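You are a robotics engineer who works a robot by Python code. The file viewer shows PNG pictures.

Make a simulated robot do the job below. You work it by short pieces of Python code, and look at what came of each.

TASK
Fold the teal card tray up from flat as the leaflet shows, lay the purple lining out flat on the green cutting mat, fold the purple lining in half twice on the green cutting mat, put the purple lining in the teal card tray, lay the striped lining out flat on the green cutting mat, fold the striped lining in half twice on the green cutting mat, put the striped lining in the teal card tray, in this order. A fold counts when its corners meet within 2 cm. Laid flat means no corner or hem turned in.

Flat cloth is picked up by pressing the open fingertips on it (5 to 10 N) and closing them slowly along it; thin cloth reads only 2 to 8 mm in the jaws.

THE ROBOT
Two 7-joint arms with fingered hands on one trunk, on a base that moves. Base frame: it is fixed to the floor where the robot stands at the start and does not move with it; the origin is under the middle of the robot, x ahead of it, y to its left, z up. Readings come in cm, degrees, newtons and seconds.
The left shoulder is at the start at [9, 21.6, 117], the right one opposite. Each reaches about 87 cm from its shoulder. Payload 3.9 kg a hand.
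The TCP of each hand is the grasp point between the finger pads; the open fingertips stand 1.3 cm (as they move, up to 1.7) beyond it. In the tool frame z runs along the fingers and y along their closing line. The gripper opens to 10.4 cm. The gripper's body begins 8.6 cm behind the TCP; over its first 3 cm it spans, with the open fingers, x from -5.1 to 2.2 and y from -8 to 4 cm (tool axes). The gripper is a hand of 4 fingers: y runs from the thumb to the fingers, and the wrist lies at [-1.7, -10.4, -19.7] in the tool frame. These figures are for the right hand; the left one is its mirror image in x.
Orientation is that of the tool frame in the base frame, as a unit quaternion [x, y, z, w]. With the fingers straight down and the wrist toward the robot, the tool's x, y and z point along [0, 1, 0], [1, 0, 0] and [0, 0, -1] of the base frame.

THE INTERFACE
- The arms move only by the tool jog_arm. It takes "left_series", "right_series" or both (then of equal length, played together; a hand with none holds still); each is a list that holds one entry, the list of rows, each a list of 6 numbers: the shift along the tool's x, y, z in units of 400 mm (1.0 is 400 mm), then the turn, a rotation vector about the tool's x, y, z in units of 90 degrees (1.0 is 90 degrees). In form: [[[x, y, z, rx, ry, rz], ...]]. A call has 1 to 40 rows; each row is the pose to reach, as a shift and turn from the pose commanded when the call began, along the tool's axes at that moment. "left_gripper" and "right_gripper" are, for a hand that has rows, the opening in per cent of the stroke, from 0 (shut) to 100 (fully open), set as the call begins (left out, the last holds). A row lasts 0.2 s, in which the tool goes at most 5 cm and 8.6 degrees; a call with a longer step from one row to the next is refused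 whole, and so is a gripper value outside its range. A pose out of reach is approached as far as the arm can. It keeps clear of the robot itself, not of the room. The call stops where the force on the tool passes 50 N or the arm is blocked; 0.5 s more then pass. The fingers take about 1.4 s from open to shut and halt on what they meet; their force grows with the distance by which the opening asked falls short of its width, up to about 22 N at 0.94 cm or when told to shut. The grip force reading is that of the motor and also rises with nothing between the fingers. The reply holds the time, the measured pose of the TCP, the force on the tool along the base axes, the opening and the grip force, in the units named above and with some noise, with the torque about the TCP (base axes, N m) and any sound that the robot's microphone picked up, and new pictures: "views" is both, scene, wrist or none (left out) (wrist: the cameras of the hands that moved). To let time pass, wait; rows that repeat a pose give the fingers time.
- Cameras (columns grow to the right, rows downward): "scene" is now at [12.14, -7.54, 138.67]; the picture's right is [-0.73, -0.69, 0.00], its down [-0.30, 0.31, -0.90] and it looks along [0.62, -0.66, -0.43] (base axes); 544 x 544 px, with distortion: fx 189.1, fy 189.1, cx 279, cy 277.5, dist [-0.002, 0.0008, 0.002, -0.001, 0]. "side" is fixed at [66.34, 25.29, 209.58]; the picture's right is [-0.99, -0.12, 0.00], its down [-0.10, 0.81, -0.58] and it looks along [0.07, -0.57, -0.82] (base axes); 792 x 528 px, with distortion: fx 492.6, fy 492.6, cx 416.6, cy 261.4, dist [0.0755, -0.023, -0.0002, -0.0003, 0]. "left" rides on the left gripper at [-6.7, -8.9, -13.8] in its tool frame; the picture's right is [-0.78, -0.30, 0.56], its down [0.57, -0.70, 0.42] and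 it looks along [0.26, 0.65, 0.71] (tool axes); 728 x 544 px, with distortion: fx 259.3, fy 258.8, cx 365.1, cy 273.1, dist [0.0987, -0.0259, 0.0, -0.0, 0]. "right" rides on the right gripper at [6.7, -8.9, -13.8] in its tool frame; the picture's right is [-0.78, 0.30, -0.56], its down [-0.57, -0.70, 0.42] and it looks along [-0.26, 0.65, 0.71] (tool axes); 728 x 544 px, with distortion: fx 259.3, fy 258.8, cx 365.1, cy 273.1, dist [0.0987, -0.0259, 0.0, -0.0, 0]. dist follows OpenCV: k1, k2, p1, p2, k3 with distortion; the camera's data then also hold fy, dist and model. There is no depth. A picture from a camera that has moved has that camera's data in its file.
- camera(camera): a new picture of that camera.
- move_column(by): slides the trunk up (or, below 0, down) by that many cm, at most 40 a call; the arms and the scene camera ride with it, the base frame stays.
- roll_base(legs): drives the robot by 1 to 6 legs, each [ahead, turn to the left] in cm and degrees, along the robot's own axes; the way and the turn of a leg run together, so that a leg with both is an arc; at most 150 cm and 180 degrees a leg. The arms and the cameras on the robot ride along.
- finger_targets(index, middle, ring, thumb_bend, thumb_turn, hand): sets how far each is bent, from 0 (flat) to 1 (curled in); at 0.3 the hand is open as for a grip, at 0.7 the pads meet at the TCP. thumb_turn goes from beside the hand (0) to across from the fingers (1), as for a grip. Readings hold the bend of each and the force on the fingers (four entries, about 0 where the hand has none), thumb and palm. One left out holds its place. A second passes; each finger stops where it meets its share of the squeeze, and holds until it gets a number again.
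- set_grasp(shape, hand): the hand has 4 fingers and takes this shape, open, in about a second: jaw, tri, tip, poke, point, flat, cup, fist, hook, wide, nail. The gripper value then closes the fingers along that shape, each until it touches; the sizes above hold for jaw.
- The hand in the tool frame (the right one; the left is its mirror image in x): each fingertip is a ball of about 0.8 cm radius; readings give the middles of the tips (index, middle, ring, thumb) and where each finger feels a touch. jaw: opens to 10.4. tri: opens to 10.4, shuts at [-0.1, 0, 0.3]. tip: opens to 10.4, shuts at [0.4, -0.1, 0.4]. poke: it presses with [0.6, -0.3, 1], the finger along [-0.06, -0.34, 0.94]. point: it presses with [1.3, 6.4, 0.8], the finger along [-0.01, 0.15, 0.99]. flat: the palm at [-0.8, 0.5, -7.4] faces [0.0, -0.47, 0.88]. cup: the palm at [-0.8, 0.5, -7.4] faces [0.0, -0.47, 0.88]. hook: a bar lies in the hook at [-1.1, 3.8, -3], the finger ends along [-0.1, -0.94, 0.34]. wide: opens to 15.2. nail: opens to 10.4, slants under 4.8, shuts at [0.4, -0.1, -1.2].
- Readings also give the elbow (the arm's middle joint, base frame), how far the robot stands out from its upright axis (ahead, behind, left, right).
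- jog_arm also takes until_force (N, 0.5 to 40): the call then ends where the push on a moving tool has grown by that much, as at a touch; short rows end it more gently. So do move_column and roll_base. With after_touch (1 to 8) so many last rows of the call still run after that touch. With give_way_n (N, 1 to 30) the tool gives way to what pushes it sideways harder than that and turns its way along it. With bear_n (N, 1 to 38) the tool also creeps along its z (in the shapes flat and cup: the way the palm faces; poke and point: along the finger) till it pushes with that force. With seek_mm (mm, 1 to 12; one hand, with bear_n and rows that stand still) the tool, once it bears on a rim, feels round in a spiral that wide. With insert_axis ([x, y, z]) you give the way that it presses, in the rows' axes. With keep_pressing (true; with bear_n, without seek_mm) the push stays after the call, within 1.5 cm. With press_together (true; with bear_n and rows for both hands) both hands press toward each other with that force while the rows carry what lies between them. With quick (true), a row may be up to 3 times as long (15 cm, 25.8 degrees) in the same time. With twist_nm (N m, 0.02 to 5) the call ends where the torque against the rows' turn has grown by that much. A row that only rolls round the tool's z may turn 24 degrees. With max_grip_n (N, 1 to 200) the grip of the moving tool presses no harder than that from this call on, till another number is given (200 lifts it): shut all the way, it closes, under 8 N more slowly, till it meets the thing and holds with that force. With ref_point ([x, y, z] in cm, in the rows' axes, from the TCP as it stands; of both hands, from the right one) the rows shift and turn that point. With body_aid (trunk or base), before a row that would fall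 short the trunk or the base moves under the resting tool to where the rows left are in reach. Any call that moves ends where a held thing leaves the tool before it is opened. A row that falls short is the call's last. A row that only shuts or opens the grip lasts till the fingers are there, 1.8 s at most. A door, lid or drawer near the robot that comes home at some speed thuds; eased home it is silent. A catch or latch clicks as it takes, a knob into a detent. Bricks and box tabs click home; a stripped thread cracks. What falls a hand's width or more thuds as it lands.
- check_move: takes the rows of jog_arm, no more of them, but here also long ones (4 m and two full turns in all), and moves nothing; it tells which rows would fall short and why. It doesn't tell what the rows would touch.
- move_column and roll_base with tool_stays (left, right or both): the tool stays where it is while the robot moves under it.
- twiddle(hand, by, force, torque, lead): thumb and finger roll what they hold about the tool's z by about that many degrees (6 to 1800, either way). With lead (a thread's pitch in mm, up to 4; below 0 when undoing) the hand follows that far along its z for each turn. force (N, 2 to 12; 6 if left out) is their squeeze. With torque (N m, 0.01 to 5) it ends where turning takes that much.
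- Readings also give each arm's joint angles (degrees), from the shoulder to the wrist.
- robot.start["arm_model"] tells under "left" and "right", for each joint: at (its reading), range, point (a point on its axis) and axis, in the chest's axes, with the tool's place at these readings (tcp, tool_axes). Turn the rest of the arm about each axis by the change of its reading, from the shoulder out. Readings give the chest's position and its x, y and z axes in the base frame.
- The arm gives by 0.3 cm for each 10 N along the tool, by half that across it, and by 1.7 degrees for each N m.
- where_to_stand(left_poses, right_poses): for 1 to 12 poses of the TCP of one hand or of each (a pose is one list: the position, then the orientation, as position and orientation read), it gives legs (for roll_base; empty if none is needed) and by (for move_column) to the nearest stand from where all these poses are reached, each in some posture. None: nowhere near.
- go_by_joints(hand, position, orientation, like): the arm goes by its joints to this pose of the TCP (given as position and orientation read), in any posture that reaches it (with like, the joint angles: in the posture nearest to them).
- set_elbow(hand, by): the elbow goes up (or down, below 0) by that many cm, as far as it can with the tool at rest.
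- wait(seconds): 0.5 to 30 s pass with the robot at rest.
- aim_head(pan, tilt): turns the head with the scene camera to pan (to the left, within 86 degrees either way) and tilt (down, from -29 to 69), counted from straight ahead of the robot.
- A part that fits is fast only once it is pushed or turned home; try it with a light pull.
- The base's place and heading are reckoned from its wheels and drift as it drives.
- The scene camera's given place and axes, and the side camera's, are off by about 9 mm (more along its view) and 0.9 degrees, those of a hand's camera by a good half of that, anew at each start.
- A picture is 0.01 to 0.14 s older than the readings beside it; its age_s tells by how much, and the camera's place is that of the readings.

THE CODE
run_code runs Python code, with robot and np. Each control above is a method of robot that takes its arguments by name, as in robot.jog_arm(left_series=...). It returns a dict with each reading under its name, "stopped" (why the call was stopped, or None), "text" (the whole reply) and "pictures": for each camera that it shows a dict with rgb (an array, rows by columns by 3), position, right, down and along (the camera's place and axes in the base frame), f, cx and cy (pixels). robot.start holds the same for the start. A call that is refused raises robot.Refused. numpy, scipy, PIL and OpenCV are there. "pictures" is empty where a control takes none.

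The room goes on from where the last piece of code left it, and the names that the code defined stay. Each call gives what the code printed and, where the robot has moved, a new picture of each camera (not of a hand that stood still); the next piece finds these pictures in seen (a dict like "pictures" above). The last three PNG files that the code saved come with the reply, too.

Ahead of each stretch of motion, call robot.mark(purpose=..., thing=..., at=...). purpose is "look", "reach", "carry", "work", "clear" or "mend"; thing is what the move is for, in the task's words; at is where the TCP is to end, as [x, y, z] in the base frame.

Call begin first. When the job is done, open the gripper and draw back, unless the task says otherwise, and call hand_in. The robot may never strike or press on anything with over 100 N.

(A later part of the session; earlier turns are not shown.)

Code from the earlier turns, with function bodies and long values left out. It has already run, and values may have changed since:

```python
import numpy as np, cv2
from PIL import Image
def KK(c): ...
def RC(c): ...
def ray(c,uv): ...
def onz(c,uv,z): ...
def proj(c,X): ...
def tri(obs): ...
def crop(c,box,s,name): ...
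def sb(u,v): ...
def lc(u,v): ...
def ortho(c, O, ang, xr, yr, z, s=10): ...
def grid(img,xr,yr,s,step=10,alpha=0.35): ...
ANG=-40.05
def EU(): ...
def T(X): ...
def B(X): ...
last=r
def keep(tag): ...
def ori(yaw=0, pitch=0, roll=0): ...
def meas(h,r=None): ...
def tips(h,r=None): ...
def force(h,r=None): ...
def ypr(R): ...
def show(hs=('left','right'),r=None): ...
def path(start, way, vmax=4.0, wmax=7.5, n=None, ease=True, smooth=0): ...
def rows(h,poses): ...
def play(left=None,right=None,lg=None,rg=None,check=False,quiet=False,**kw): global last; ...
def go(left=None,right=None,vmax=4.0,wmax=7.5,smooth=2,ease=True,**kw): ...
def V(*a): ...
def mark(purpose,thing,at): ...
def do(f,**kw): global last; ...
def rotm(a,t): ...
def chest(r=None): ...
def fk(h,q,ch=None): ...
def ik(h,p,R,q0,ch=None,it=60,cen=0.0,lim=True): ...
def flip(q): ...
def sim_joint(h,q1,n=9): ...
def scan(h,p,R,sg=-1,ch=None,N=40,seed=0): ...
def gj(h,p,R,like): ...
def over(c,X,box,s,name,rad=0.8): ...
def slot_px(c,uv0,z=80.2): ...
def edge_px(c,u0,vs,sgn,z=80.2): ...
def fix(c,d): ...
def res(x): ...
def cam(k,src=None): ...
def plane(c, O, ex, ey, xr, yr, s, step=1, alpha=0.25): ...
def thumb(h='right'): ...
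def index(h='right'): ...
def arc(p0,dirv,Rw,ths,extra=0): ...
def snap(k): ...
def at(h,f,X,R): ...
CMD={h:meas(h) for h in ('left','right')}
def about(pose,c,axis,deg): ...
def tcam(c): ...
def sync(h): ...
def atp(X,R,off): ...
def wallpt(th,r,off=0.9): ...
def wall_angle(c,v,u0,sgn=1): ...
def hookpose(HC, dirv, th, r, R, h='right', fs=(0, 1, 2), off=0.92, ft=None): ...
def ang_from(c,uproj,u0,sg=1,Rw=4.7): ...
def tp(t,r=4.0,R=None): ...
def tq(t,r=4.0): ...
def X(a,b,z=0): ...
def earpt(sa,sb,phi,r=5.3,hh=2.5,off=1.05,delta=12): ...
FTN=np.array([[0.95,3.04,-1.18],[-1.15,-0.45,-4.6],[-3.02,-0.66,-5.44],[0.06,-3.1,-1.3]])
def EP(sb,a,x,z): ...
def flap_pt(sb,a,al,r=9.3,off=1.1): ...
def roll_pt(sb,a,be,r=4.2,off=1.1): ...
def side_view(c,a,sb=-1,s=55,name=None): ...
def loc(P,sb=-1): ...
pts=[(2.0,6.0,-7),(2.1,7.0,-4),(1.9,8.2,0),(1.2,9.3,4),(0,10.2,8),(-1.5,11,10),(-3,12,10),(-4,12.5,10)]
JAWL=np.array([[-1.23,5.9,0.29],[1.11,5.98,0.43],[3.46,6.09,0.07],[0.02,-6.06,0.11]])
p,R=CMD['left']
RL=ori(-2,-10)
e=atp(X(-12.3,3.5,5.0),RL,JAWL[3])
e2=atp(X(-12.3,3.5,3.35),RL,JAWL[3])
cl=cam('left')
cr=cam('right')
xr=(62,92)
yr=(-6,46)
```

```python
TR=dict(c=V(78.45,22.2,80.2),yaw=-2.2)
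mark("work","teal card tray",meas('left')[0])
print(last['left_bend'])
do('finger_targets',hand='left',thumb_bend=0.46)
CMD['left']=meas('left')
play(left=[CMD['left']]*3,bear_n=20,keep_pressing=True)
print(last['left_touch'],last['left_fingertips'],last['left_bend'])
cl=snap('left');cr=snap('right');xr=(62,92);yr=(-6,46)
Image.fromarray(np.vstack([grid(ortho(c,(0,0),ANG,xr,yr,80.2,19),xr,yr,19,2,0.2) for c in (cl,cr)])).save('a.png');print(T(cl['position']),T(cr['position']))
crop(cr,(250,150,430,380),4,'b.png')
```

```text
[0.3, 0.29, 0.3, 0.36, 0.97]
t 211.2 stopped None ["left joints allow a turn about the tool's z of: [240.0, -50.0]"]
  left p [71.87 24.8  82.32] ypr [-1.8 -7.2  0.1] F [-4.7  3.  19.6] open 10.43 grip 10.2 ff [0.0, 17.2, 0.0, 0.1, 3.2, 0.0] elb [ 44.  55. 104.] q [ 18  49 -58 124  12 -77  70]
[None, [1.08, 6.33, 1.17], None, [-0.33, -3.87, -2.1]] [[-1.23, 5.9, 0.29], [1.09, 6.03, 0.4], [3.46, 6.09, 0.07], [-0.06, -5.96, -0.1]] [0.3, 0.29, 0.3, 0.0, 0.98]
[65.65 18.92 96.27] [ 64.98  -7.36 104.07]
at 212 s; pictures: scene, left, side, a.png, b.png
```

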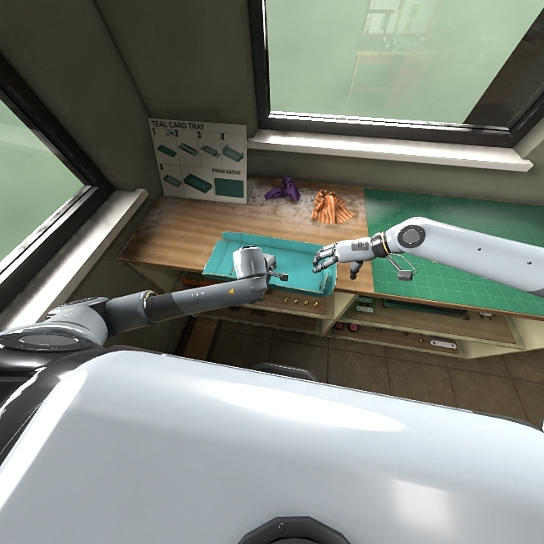

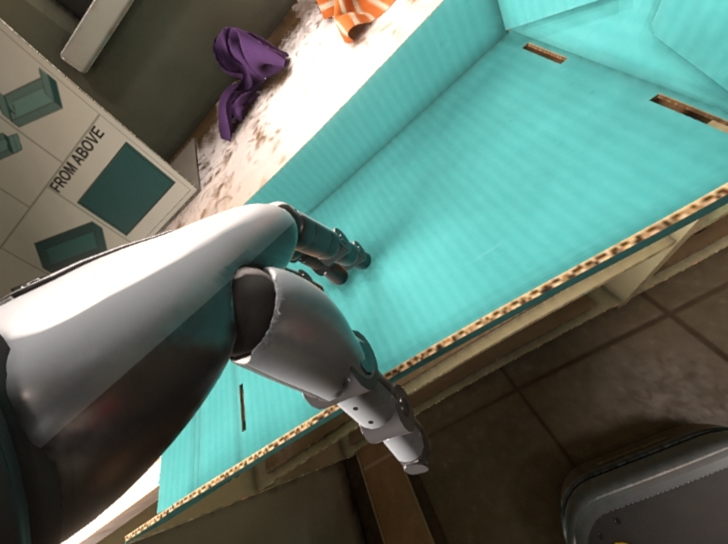

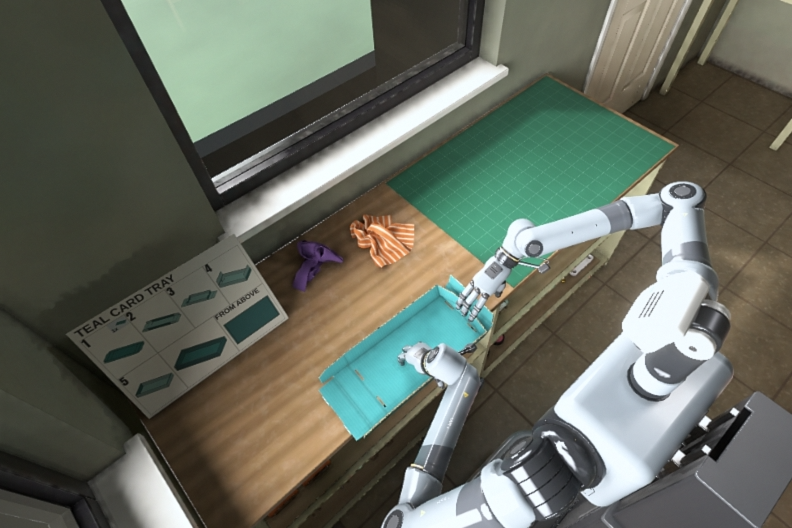

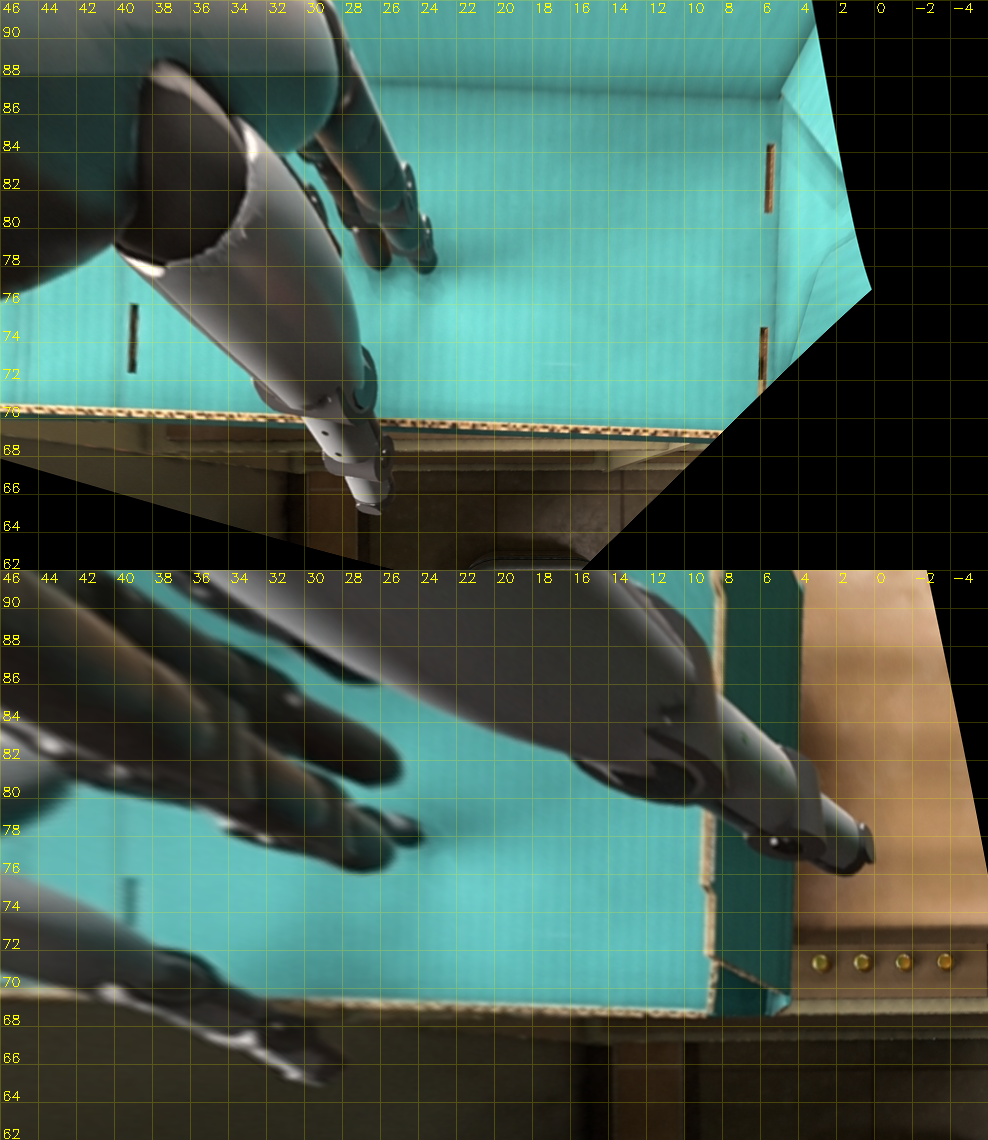

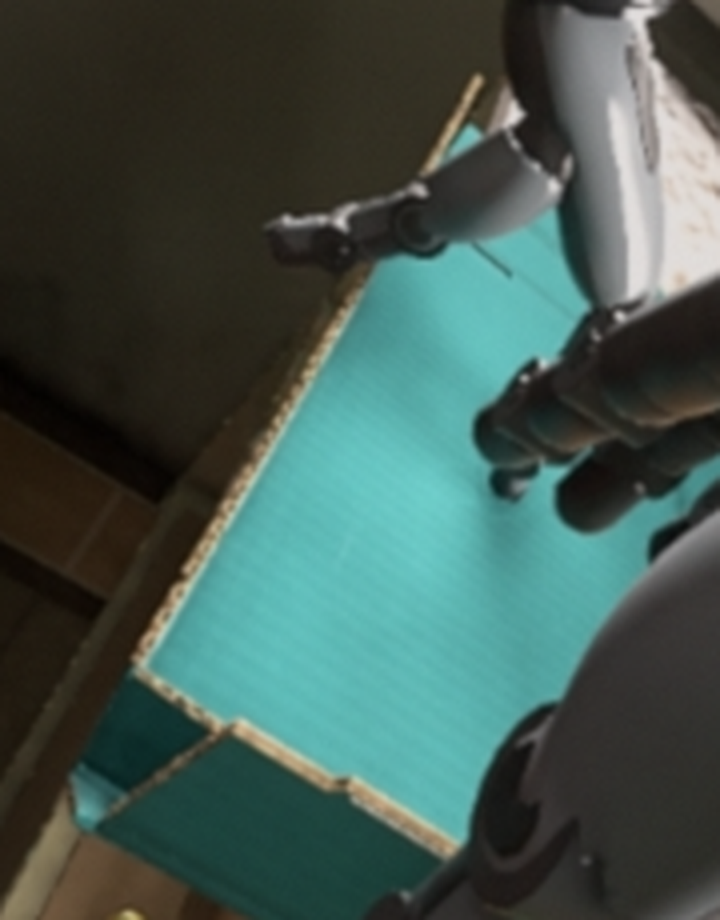

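```python
r=do('finger_targets',hand='left',thumb_bend=0.56)
print(last['left_touch'],last['left_fingertips'],last['left_bend'],last['left_finger forces'],last['left_grip_force'],last.get('left_still pressing with'))
r=do('wait',seconds=0.5);show(['left'])
print(last['left_touch'],last['left_fingertips'],last['left_bend'])
cl=snap('left');cr=snap('right');xr=(62,92);yr=(-6,46)
Image.fromarray(np.vstack([grid(ortho(c,(0,0),ANG,xr,yr,80.2,19),xr,yr,19,2,0.2) for c in (cl,)])).save('a.png');print(T(cl['position']),T(cr['position']))
crop(cr,(250,150,430,380),4,'b.png')
```

```text
[None, [1.11, 6.32, 1.19], None, None] [[-1.23, 5.9, 0.29], [1.07, 6.07, 0.42], [3.46, 6.09, 0.07], [0.1, -6.84, -0.31]] [0.3, 0.3, 0.3, 0.0, 0.98] [0.1, 19.0, 0.1, 0.0, 0.0, 0.0] 9.5 None
t 215.9 stopped None []
  left p [71.92 24.94 82.28] ypr [-1.7 -7.   0.1] F [-3.2  2.4 19.7] open 11.3 grip 9.4 ff [0.0, 19.1, 0.1, 0.0, 0.0, 0.0] elb [ 44.  55. 104.] q [ 18  49 -58 124  12 -76  70]
[None, [1.1, 6.36, 1.19], None, None] [[-1.23, 5.9, 0.29], [1.07, 6.07, 0.42], [3.46, 6.09, 0.07], [0.06, -6.96, -0.22]] [0.3, 0.3, 0.3, 0.09, 0.98]
[65.6  18.84 96.26] [ 65.01  -7.34 104.06]
at 217 s; pictures: scene, left, side, a.png, b.png
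```

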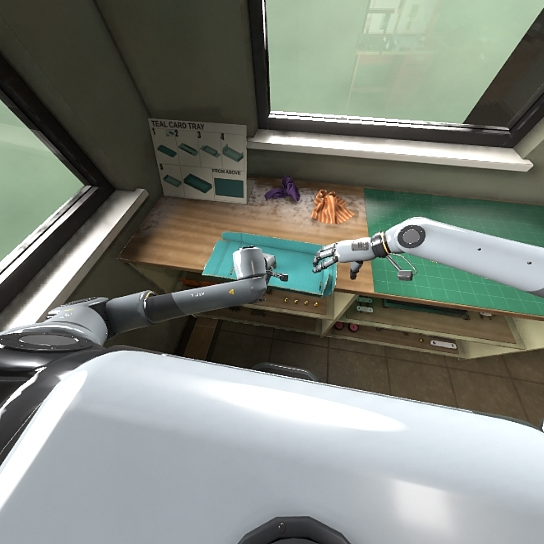

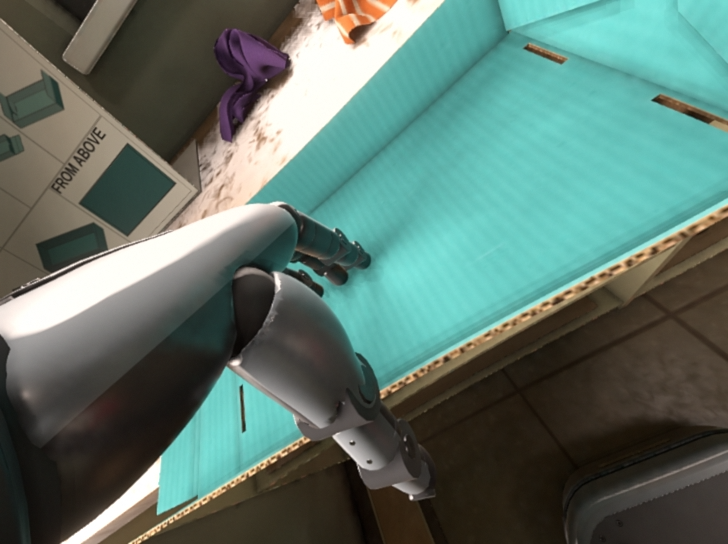

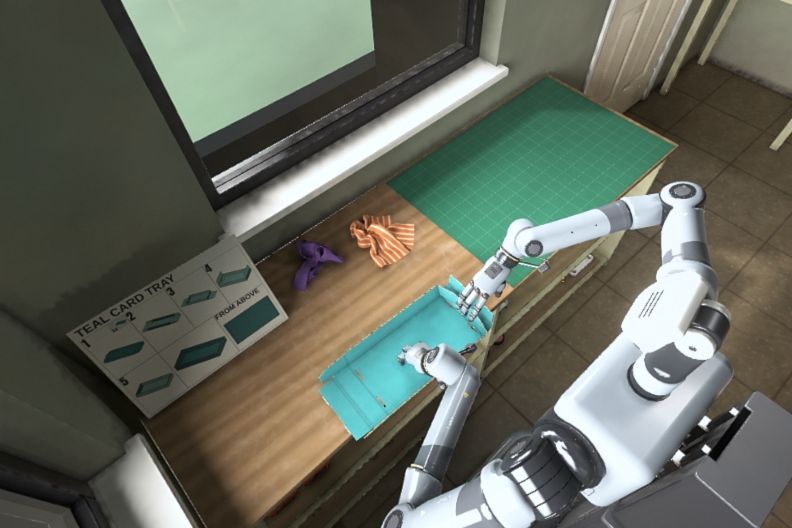

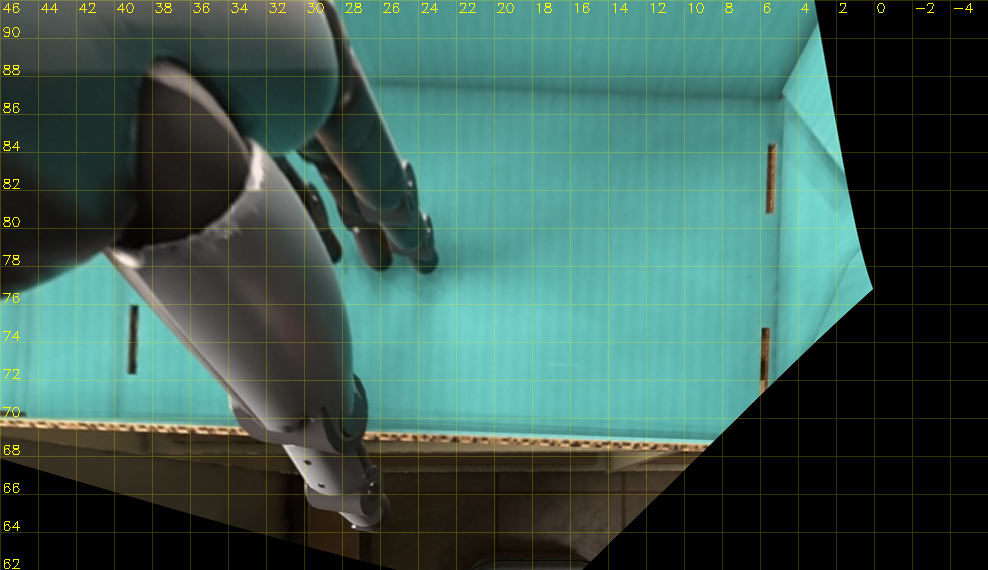

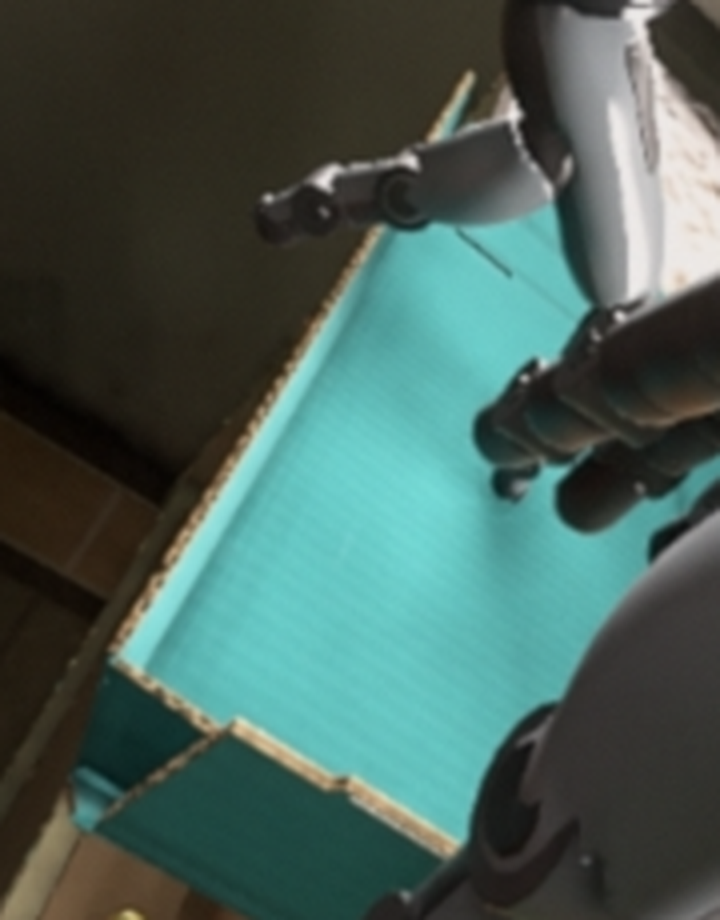

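```python
CMD['left']=meas('left');p,R=CMD['left']
R2=ori(-2,-8.5)
play(left=[(p+V(0.3,0,0),R),(p+V(0.6,0,0),R2),(p+V(0.8,0,0),R2)]+[(p+V(0.8,0,0),R2)]*5,lg=83,bear_n=16,keep_pressing=True)
print(last['left_shape'],last['left_touch'],last['left_fingertips'],last['left_bend'])
cl=snap('left');cr=snap('right');xr=(62,92);yr=(-6,46)
Image.fromarray(np.vstack([grid(ortho(c,(0,0),ANG,xr,yr,80.2,19),xr,yr,19,2,0.2) for c in (cl,)])).save('a.png');print(T(cl['position']),T(cr['position']))
crop(cr,(250,150,430,380),4,'b.png')
```

```text
t 220.8 stopped None ["left joints allow a turn about the tool's z of: [240.0, -50.0]"]
  left p [72.77 24.89 82.36] ypr [-2.1 -9.1  0. ] F [ 0.1  2.  16.7] open 8.44 grip 0.4 ff [0.0, 15.6, 0.1, 0.0, 1.3, 0.0] elb [ 45.  55. 104.] q [ 20  48 -57 122  16 -77  68]
jaw [None, [1.05, 5.52, 1.12], None, [-0.03, -4.09, -2.0]] [[-1.19, 5.15, 0.46], [1.1, 5.39, 0.18], [3.41, 4.83, 0.02], [0.03, -4.94, 0.32]] [0.36, 0.35, 0.39, 0.39, 0.98]
[66.95 18.73 96.44] [ 65.04  -7.28 103.97]
at 222 s; pictures: scene, left, side, a.png, b.png
```

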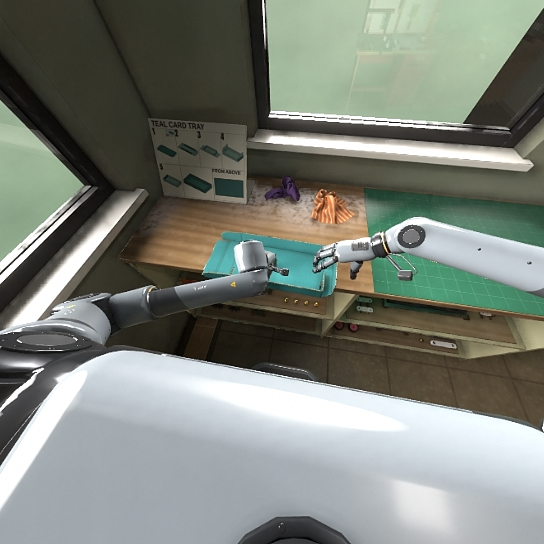

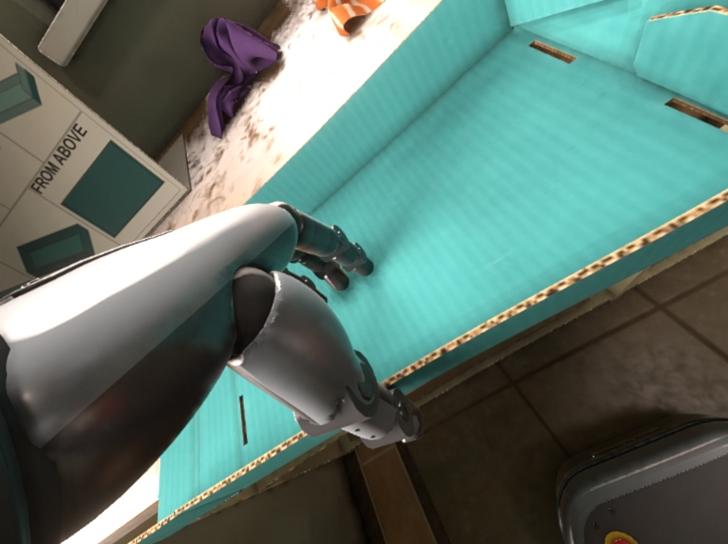

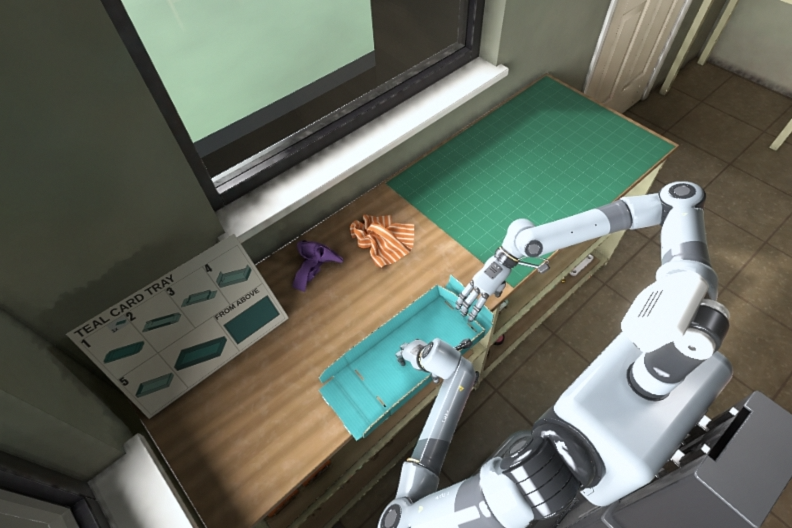

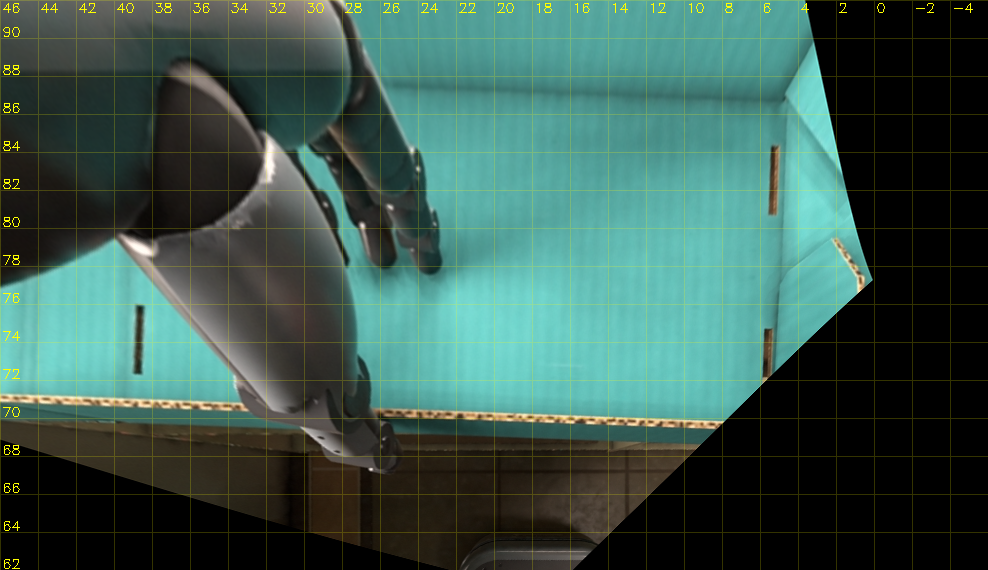

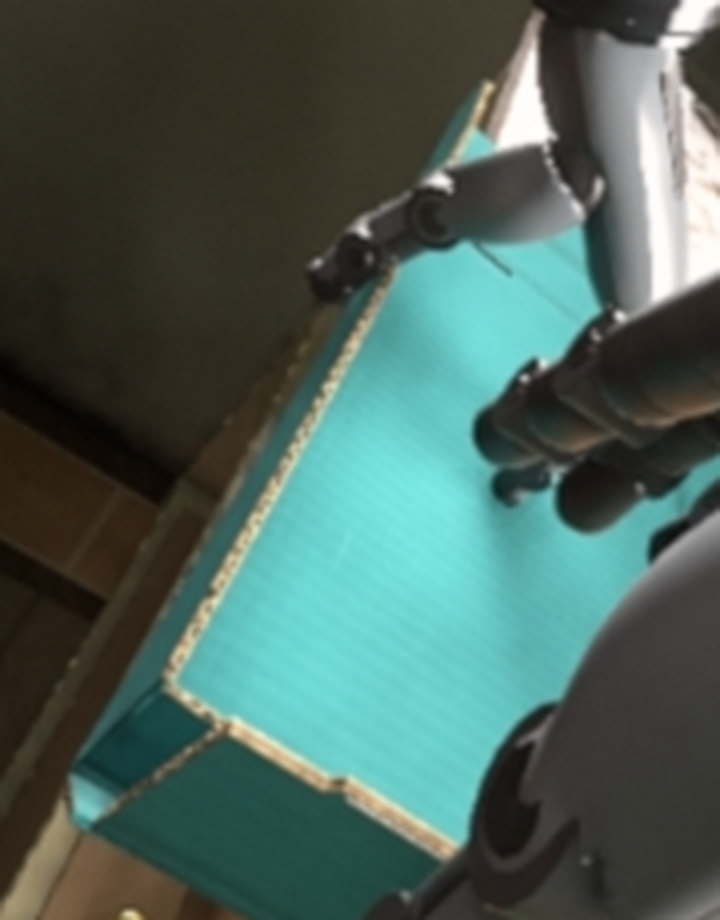

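```python
TR=dict(c=V(78.35,22.1,80.2),yaw=-2.2)
sync('right')
MID=V(-1.1,2.85,0.4)
def fp(x,z,pi,sb=-1,m=None): return atp(EP(sb,0,x,z),ori(TR['yaw']-90*sb,pi),MID if m is None else m)
mark("reach","teal card tray",fp(-5.2,8.3,20)[0])
go(right=[fp(-3.5,13,18),fp(-5.4,11,20),fp(-5.4,8.3,20)],rg=38,vmax=2.5,smooth=1)
print(last['right_fingertips'],loc(tips('right')))
MID=np.array(last['right_fingertips'][1])
mark("work","teal card tray",fp(3.8,6.8,20)[0])
pts=[(-4.3,8.0),(-2.9,8.25),(-1.3,8.5),(0.3,8.55),(1.7,8.3),(2.8,7.8),(3.5,7.15),(3.85,6.6),(3.85,6.6),(3.85,6.6)]
play(right=[fp(x,z,20) for x,z in pts])
print(loc(tips('right')),T(last['right_mean force']));show(['left'])
cl=snap('left');cr=snap('right');Image.fromarray(cl['rgb']).crop((448,0,728,240)).resize((1120,960),Image.LANCZOS).save('b.png')
side_view(cr,-9.2,name='a.png');
```

```text
t 225.3 stopped None ["right joints allow a turn about the tool's z of: [40.0, -140.0]"]
  right p [76.11 -3.46 87.81] ypr [87.8 20.4 -0. ] F [ 1.1  0.3 -0.2] open 4.07 grip 0.2 ff [0.0, 0.1, 0.0, 0.0, 0.1, 0.0] elb [ 48. -34. 117.] q [ 39  72 -56 101 135 -50 -82]
[[0.83, 2.69, 0.45], [-1.15, 2.66, 0.42], [-3.19, 2.83, 0.04], [-0.07, -2.92, 0.19]] [[ -2.09  -5.75   8.12]
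 [ -0.11  -5.79   8.14]
 [  1.93  -5.76   8.56]
 [ -1.19 -11.1    6.41]]
t 227.6 stopped None ["right joints allow a turn about the tool's z of: [20.0, -150.0]"]
  right p [76.45  6.08 86.5 ] ypr [87.7 20.7  0.1] F [ 0.3 -1.7  2.7] open 4.03 grip 0.2 ff [2.9, 0.0, 0.1, 0.1, 0.1, 0.0] elb [ 52. -31. 115.] q [ 45  62 -63 104 125 -40 -70]
[[-2.11  3.79  6.83]
 [-0.25  3.89  6.95]
 [ 1.91  3.78  7.26]
 [-1.22 -1.55  5.09]] [ 0.08 -2.65  3.52]
t 227.6 stopped None ["right joints allow a turn about the tool's z of: [20.0, -150.0]"]
  left p [72.76 24.88 82.34] ypr [-2.  -9.  -0.2] F [-0.8  1.8 15.5] open 8.43 grip 0.0 ff [0.1, 15.4, 0.0, 0.0, 1.4, 0.0] elb [ 45.  55. 104.] q [ 20  48 -57 123  16 -77  68]
at 228 s; pictures: scene, right, side, b.png, a.png
```

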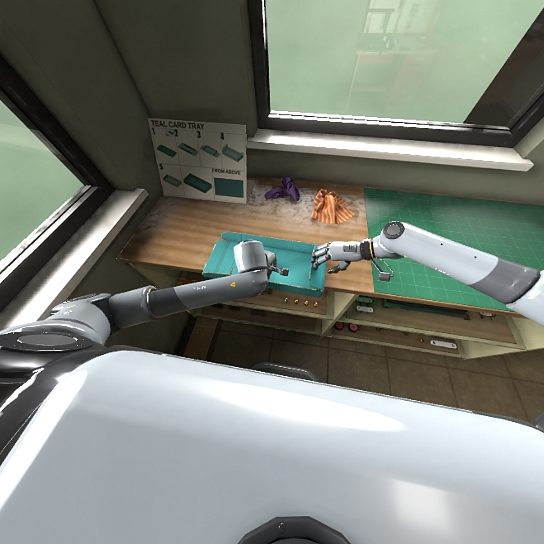

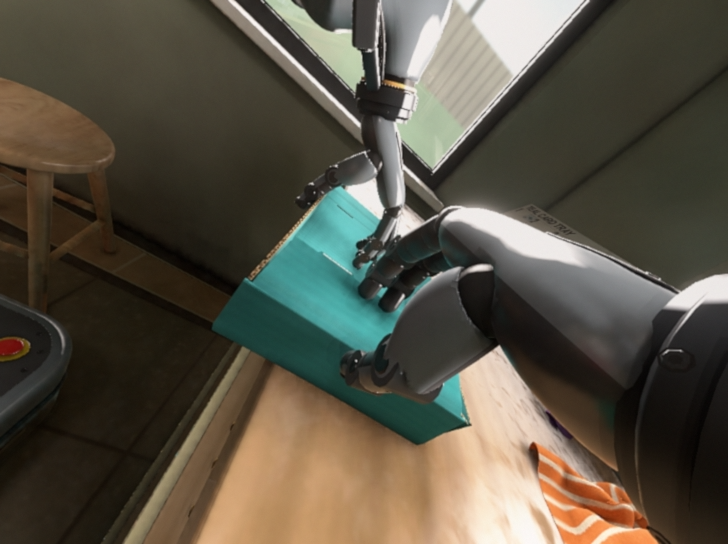

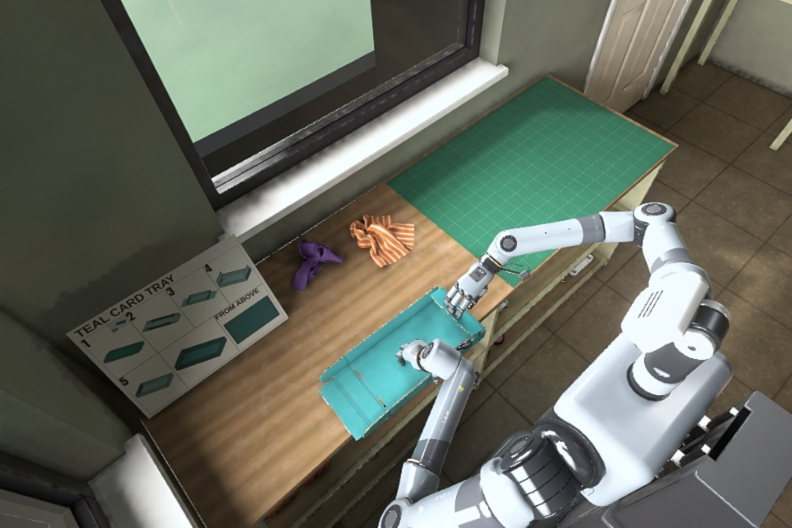

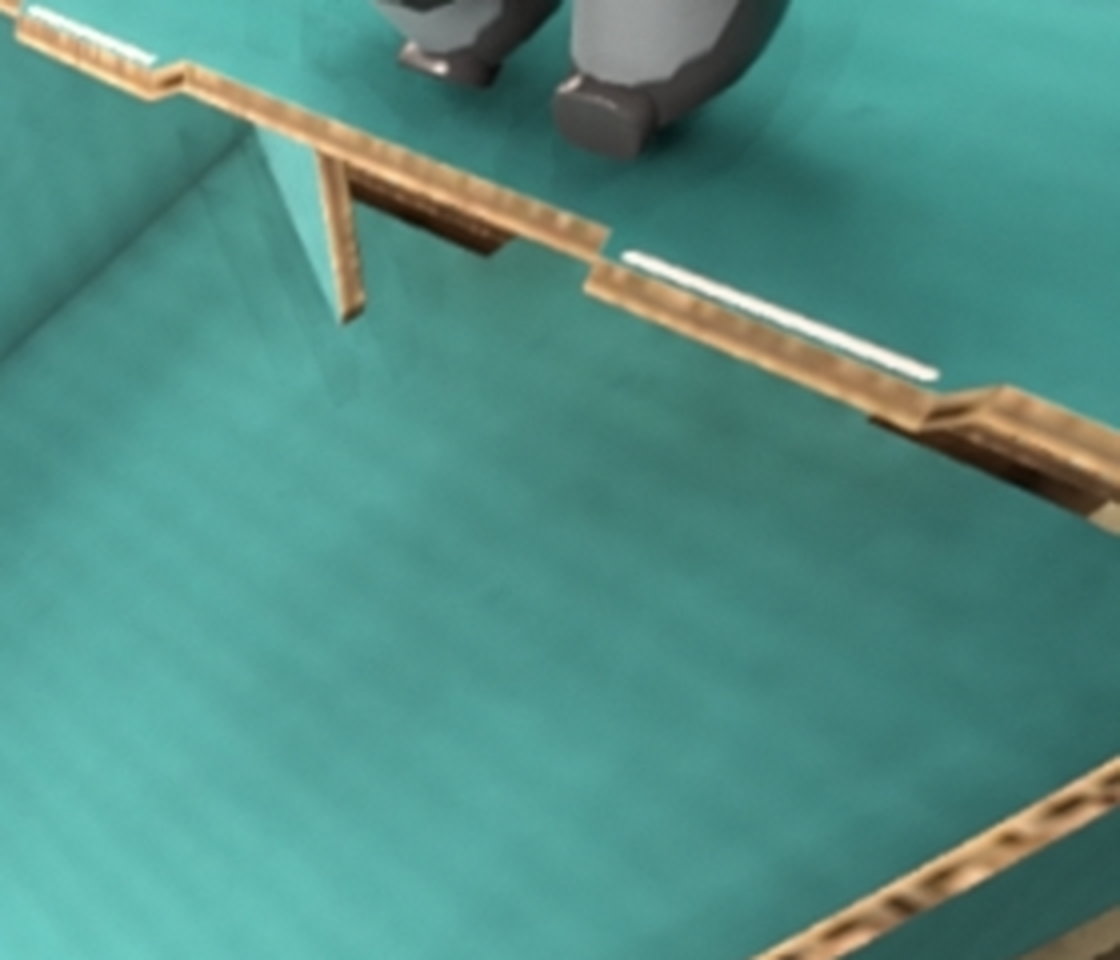

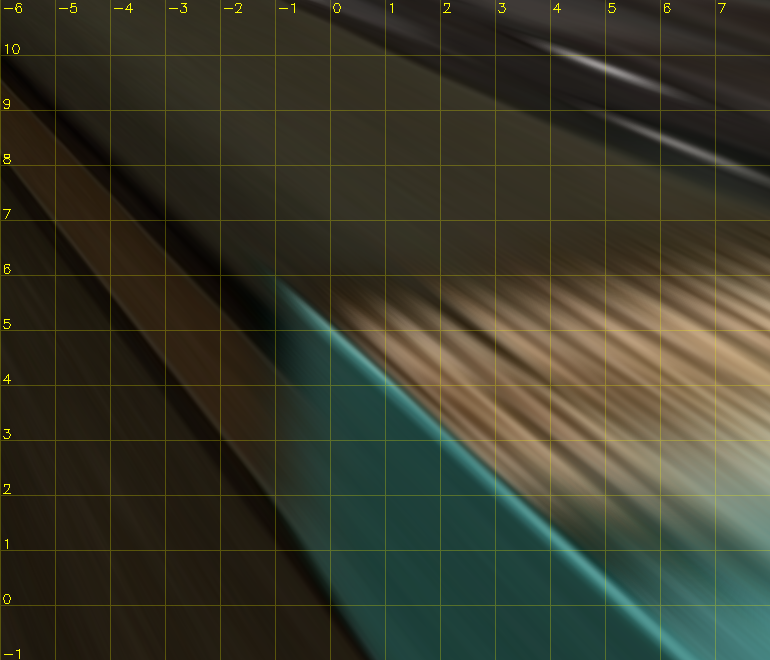

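```python
keep('e2')
for z in (80.3,81,81.5,82): print(z,loc(T(onz(cl,(535.5,80),z))))
for z in (85,85.5,86,86.5): print('tip edge',z,loc(T(onz(cl,(448+400/4,170/4),z))))
Image.fromarray(cl['rgb']).save('a.png')
cs=snap('side');crop(cs,(400,270,510,360),10,'b.png');crop(cr,(400,370,500,460),8,'c.png')
```

```text
80.3 [[3.69 2.39 0.1 ]]
81 [[3.04 2.87 0.8 ]]
81.5 [[2.57 3.21 1.3 ]]
82 [[2.11 3.55 1.8 ]]
tip edge 85 [[0.63 4.09 4.8 ]]
tip edge 85.5 [[0.11 4.49 5.3 ]]
tip edge 86 [[-0.41  4.9   5.8 ]]
tip edge 86.5 [[-0.94  5.31  6.3 ]]
at 228 s; pictures: a.png, b.png, c.png
```

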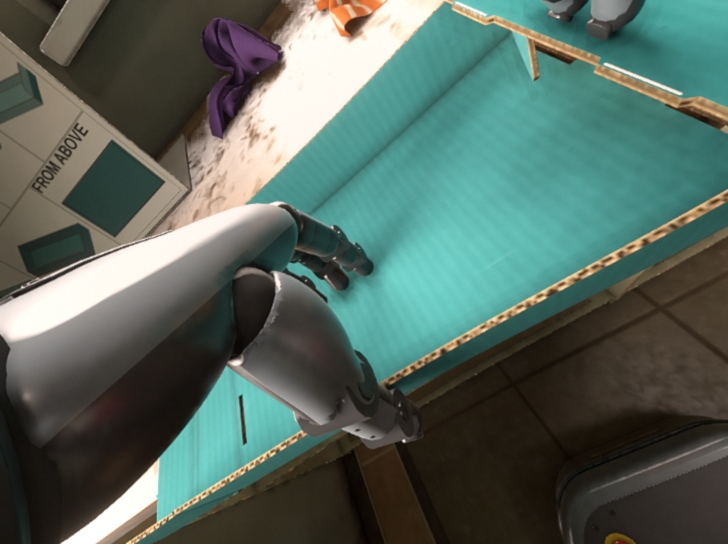

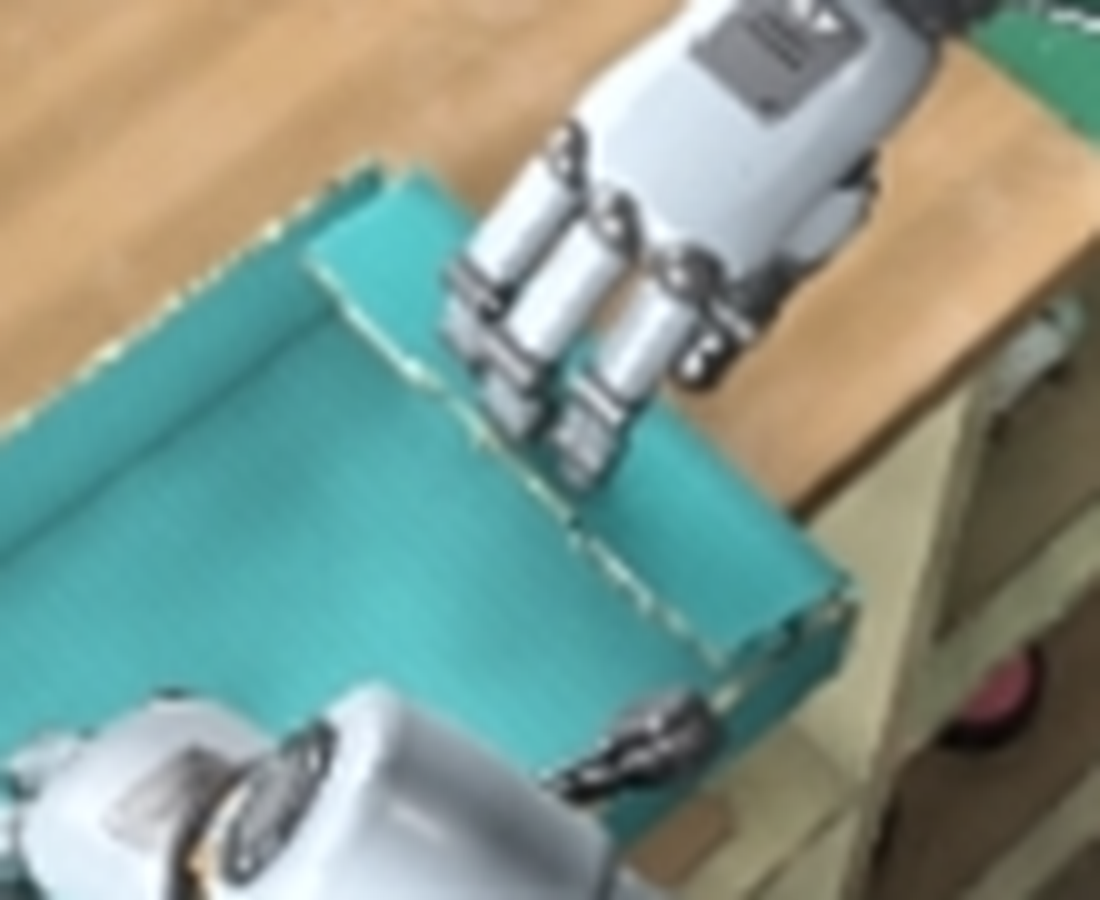

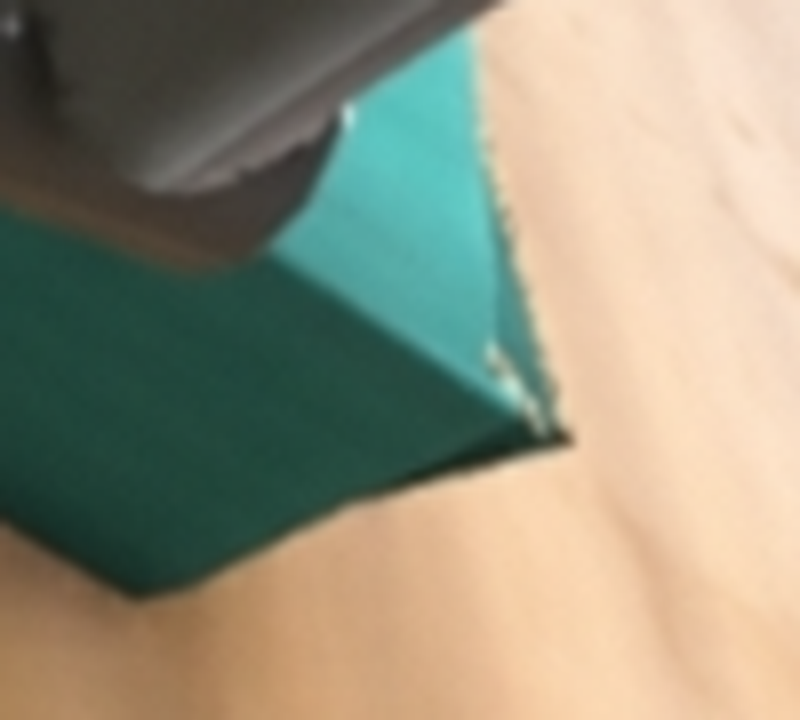

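```python
mark("work","teal card tray",fp(4.3,4.7,12)[0])
pts=[(4.05,6.2,19),(4.2,5.8,18),(4.3,5.4,16),(4.35,5.05,14),(4.35,4.7,12),(4.35,4.7,12),(4.35,4.7,12)]
play(right=[fp(*q) for q in pts])
print(loc(tips('right')),T(last['right_mean force']))
cl=snap('left');Image.fromarray(cl['rgb']).crop((448,0,728,240)).resize((1120,960),Image.LANCZOS).save('b.png')
```

```text
t 229.1 stopped None ["right joints allow a turn about the tool's z of: [10.0, -160.0]"]
  right p [76.54  6.59 85.05] ypr [88.  12.8 -0.4] F [-0.3 -0.9  4.5] open 3.92 grip 0.0 ff [0.1, 4.0, 0.0, 0.1, 0.0, 0.0] elb [ 54. -30. 117.] q [ 53  62 -72 106 114 -36 -58]
[[-2.13  4.38  4.97]
 [-0.19  4.47  5.12]
 [ 1.97  4.4   5.46]
 [-1.13 -1.18  4.02]] [ 0.03 -1.7   4.99]
at 229 s; pictures: scene, right, side, b.png
```

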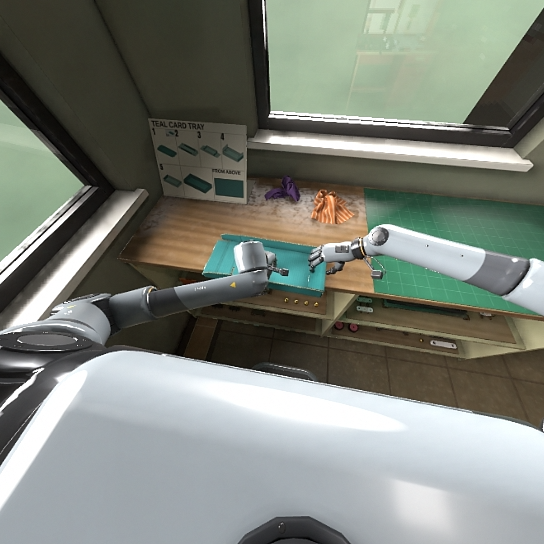

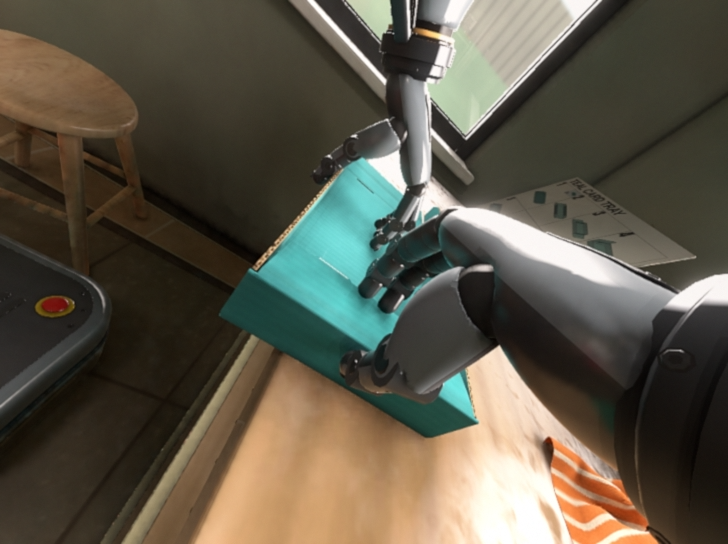

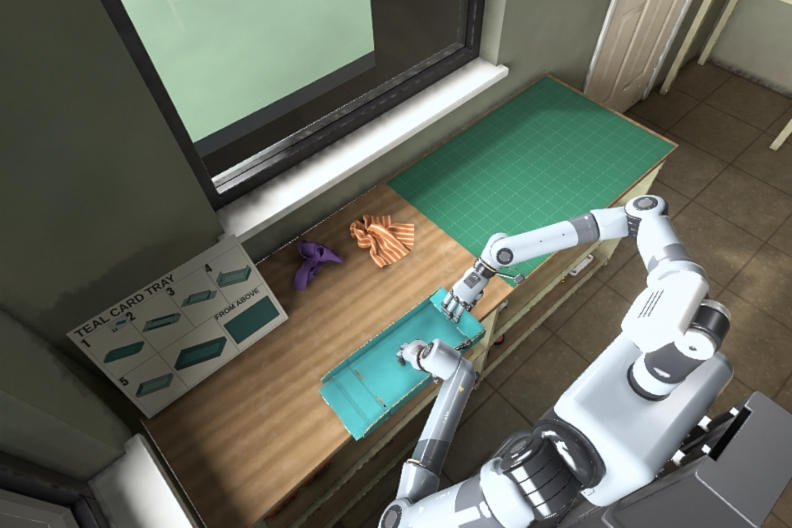

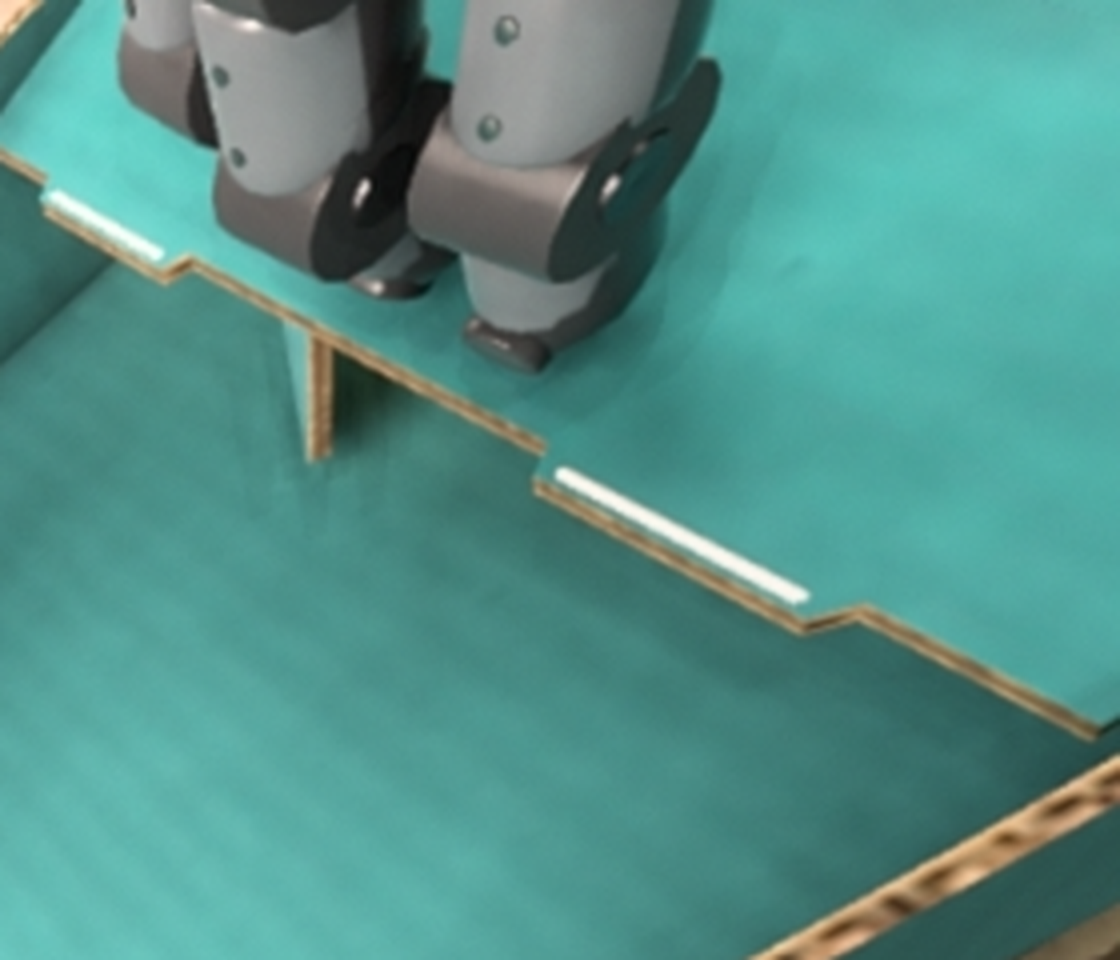

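```python
for z in (80.3,80.7,81,81.5,82):
    q=loc(T(onz(cl,(448+320/4,460/4),z)))[0];print(z,q,np.linalg.norm(q-V(9.2,0.25,0)))
for z in (83.5,84,84.5): print('tip edge',z,loc(T(onz(cl,(448+400/4,372/4),z))),loc(T(onz(cl,(448+1100/4,735/4),z))))
cs=snap('side');crop(cs,(400,270,510,360),10,'b.png')
```

```text
80.3 [1.86 4.25 0.1 ] 8.357732294280927
80.7 [1.54 4.48 0.5 ] 8.76642145884464
81 [1.3  4.65 0.8 ] 9.083848965860906
81.5 [0.89 4.94 1.3 ] 9.630930783839622
82 [0.48 5.22 1.8 ] 10.19740035015385
tip edge 83.5 [[-0.42  4.85  3.3 ]] [[-8.4   4.82  3.3 ]]
tip edge 84 [[-0.83  5.18  3.8 ]] [[-8.51  5.16  3.8 ]]
tip edge 84.5 [[-1.25  5.52  4.3 ]] [[-8.63  5.49  4.3 ]]
at 229 s; pictures: b.png
```

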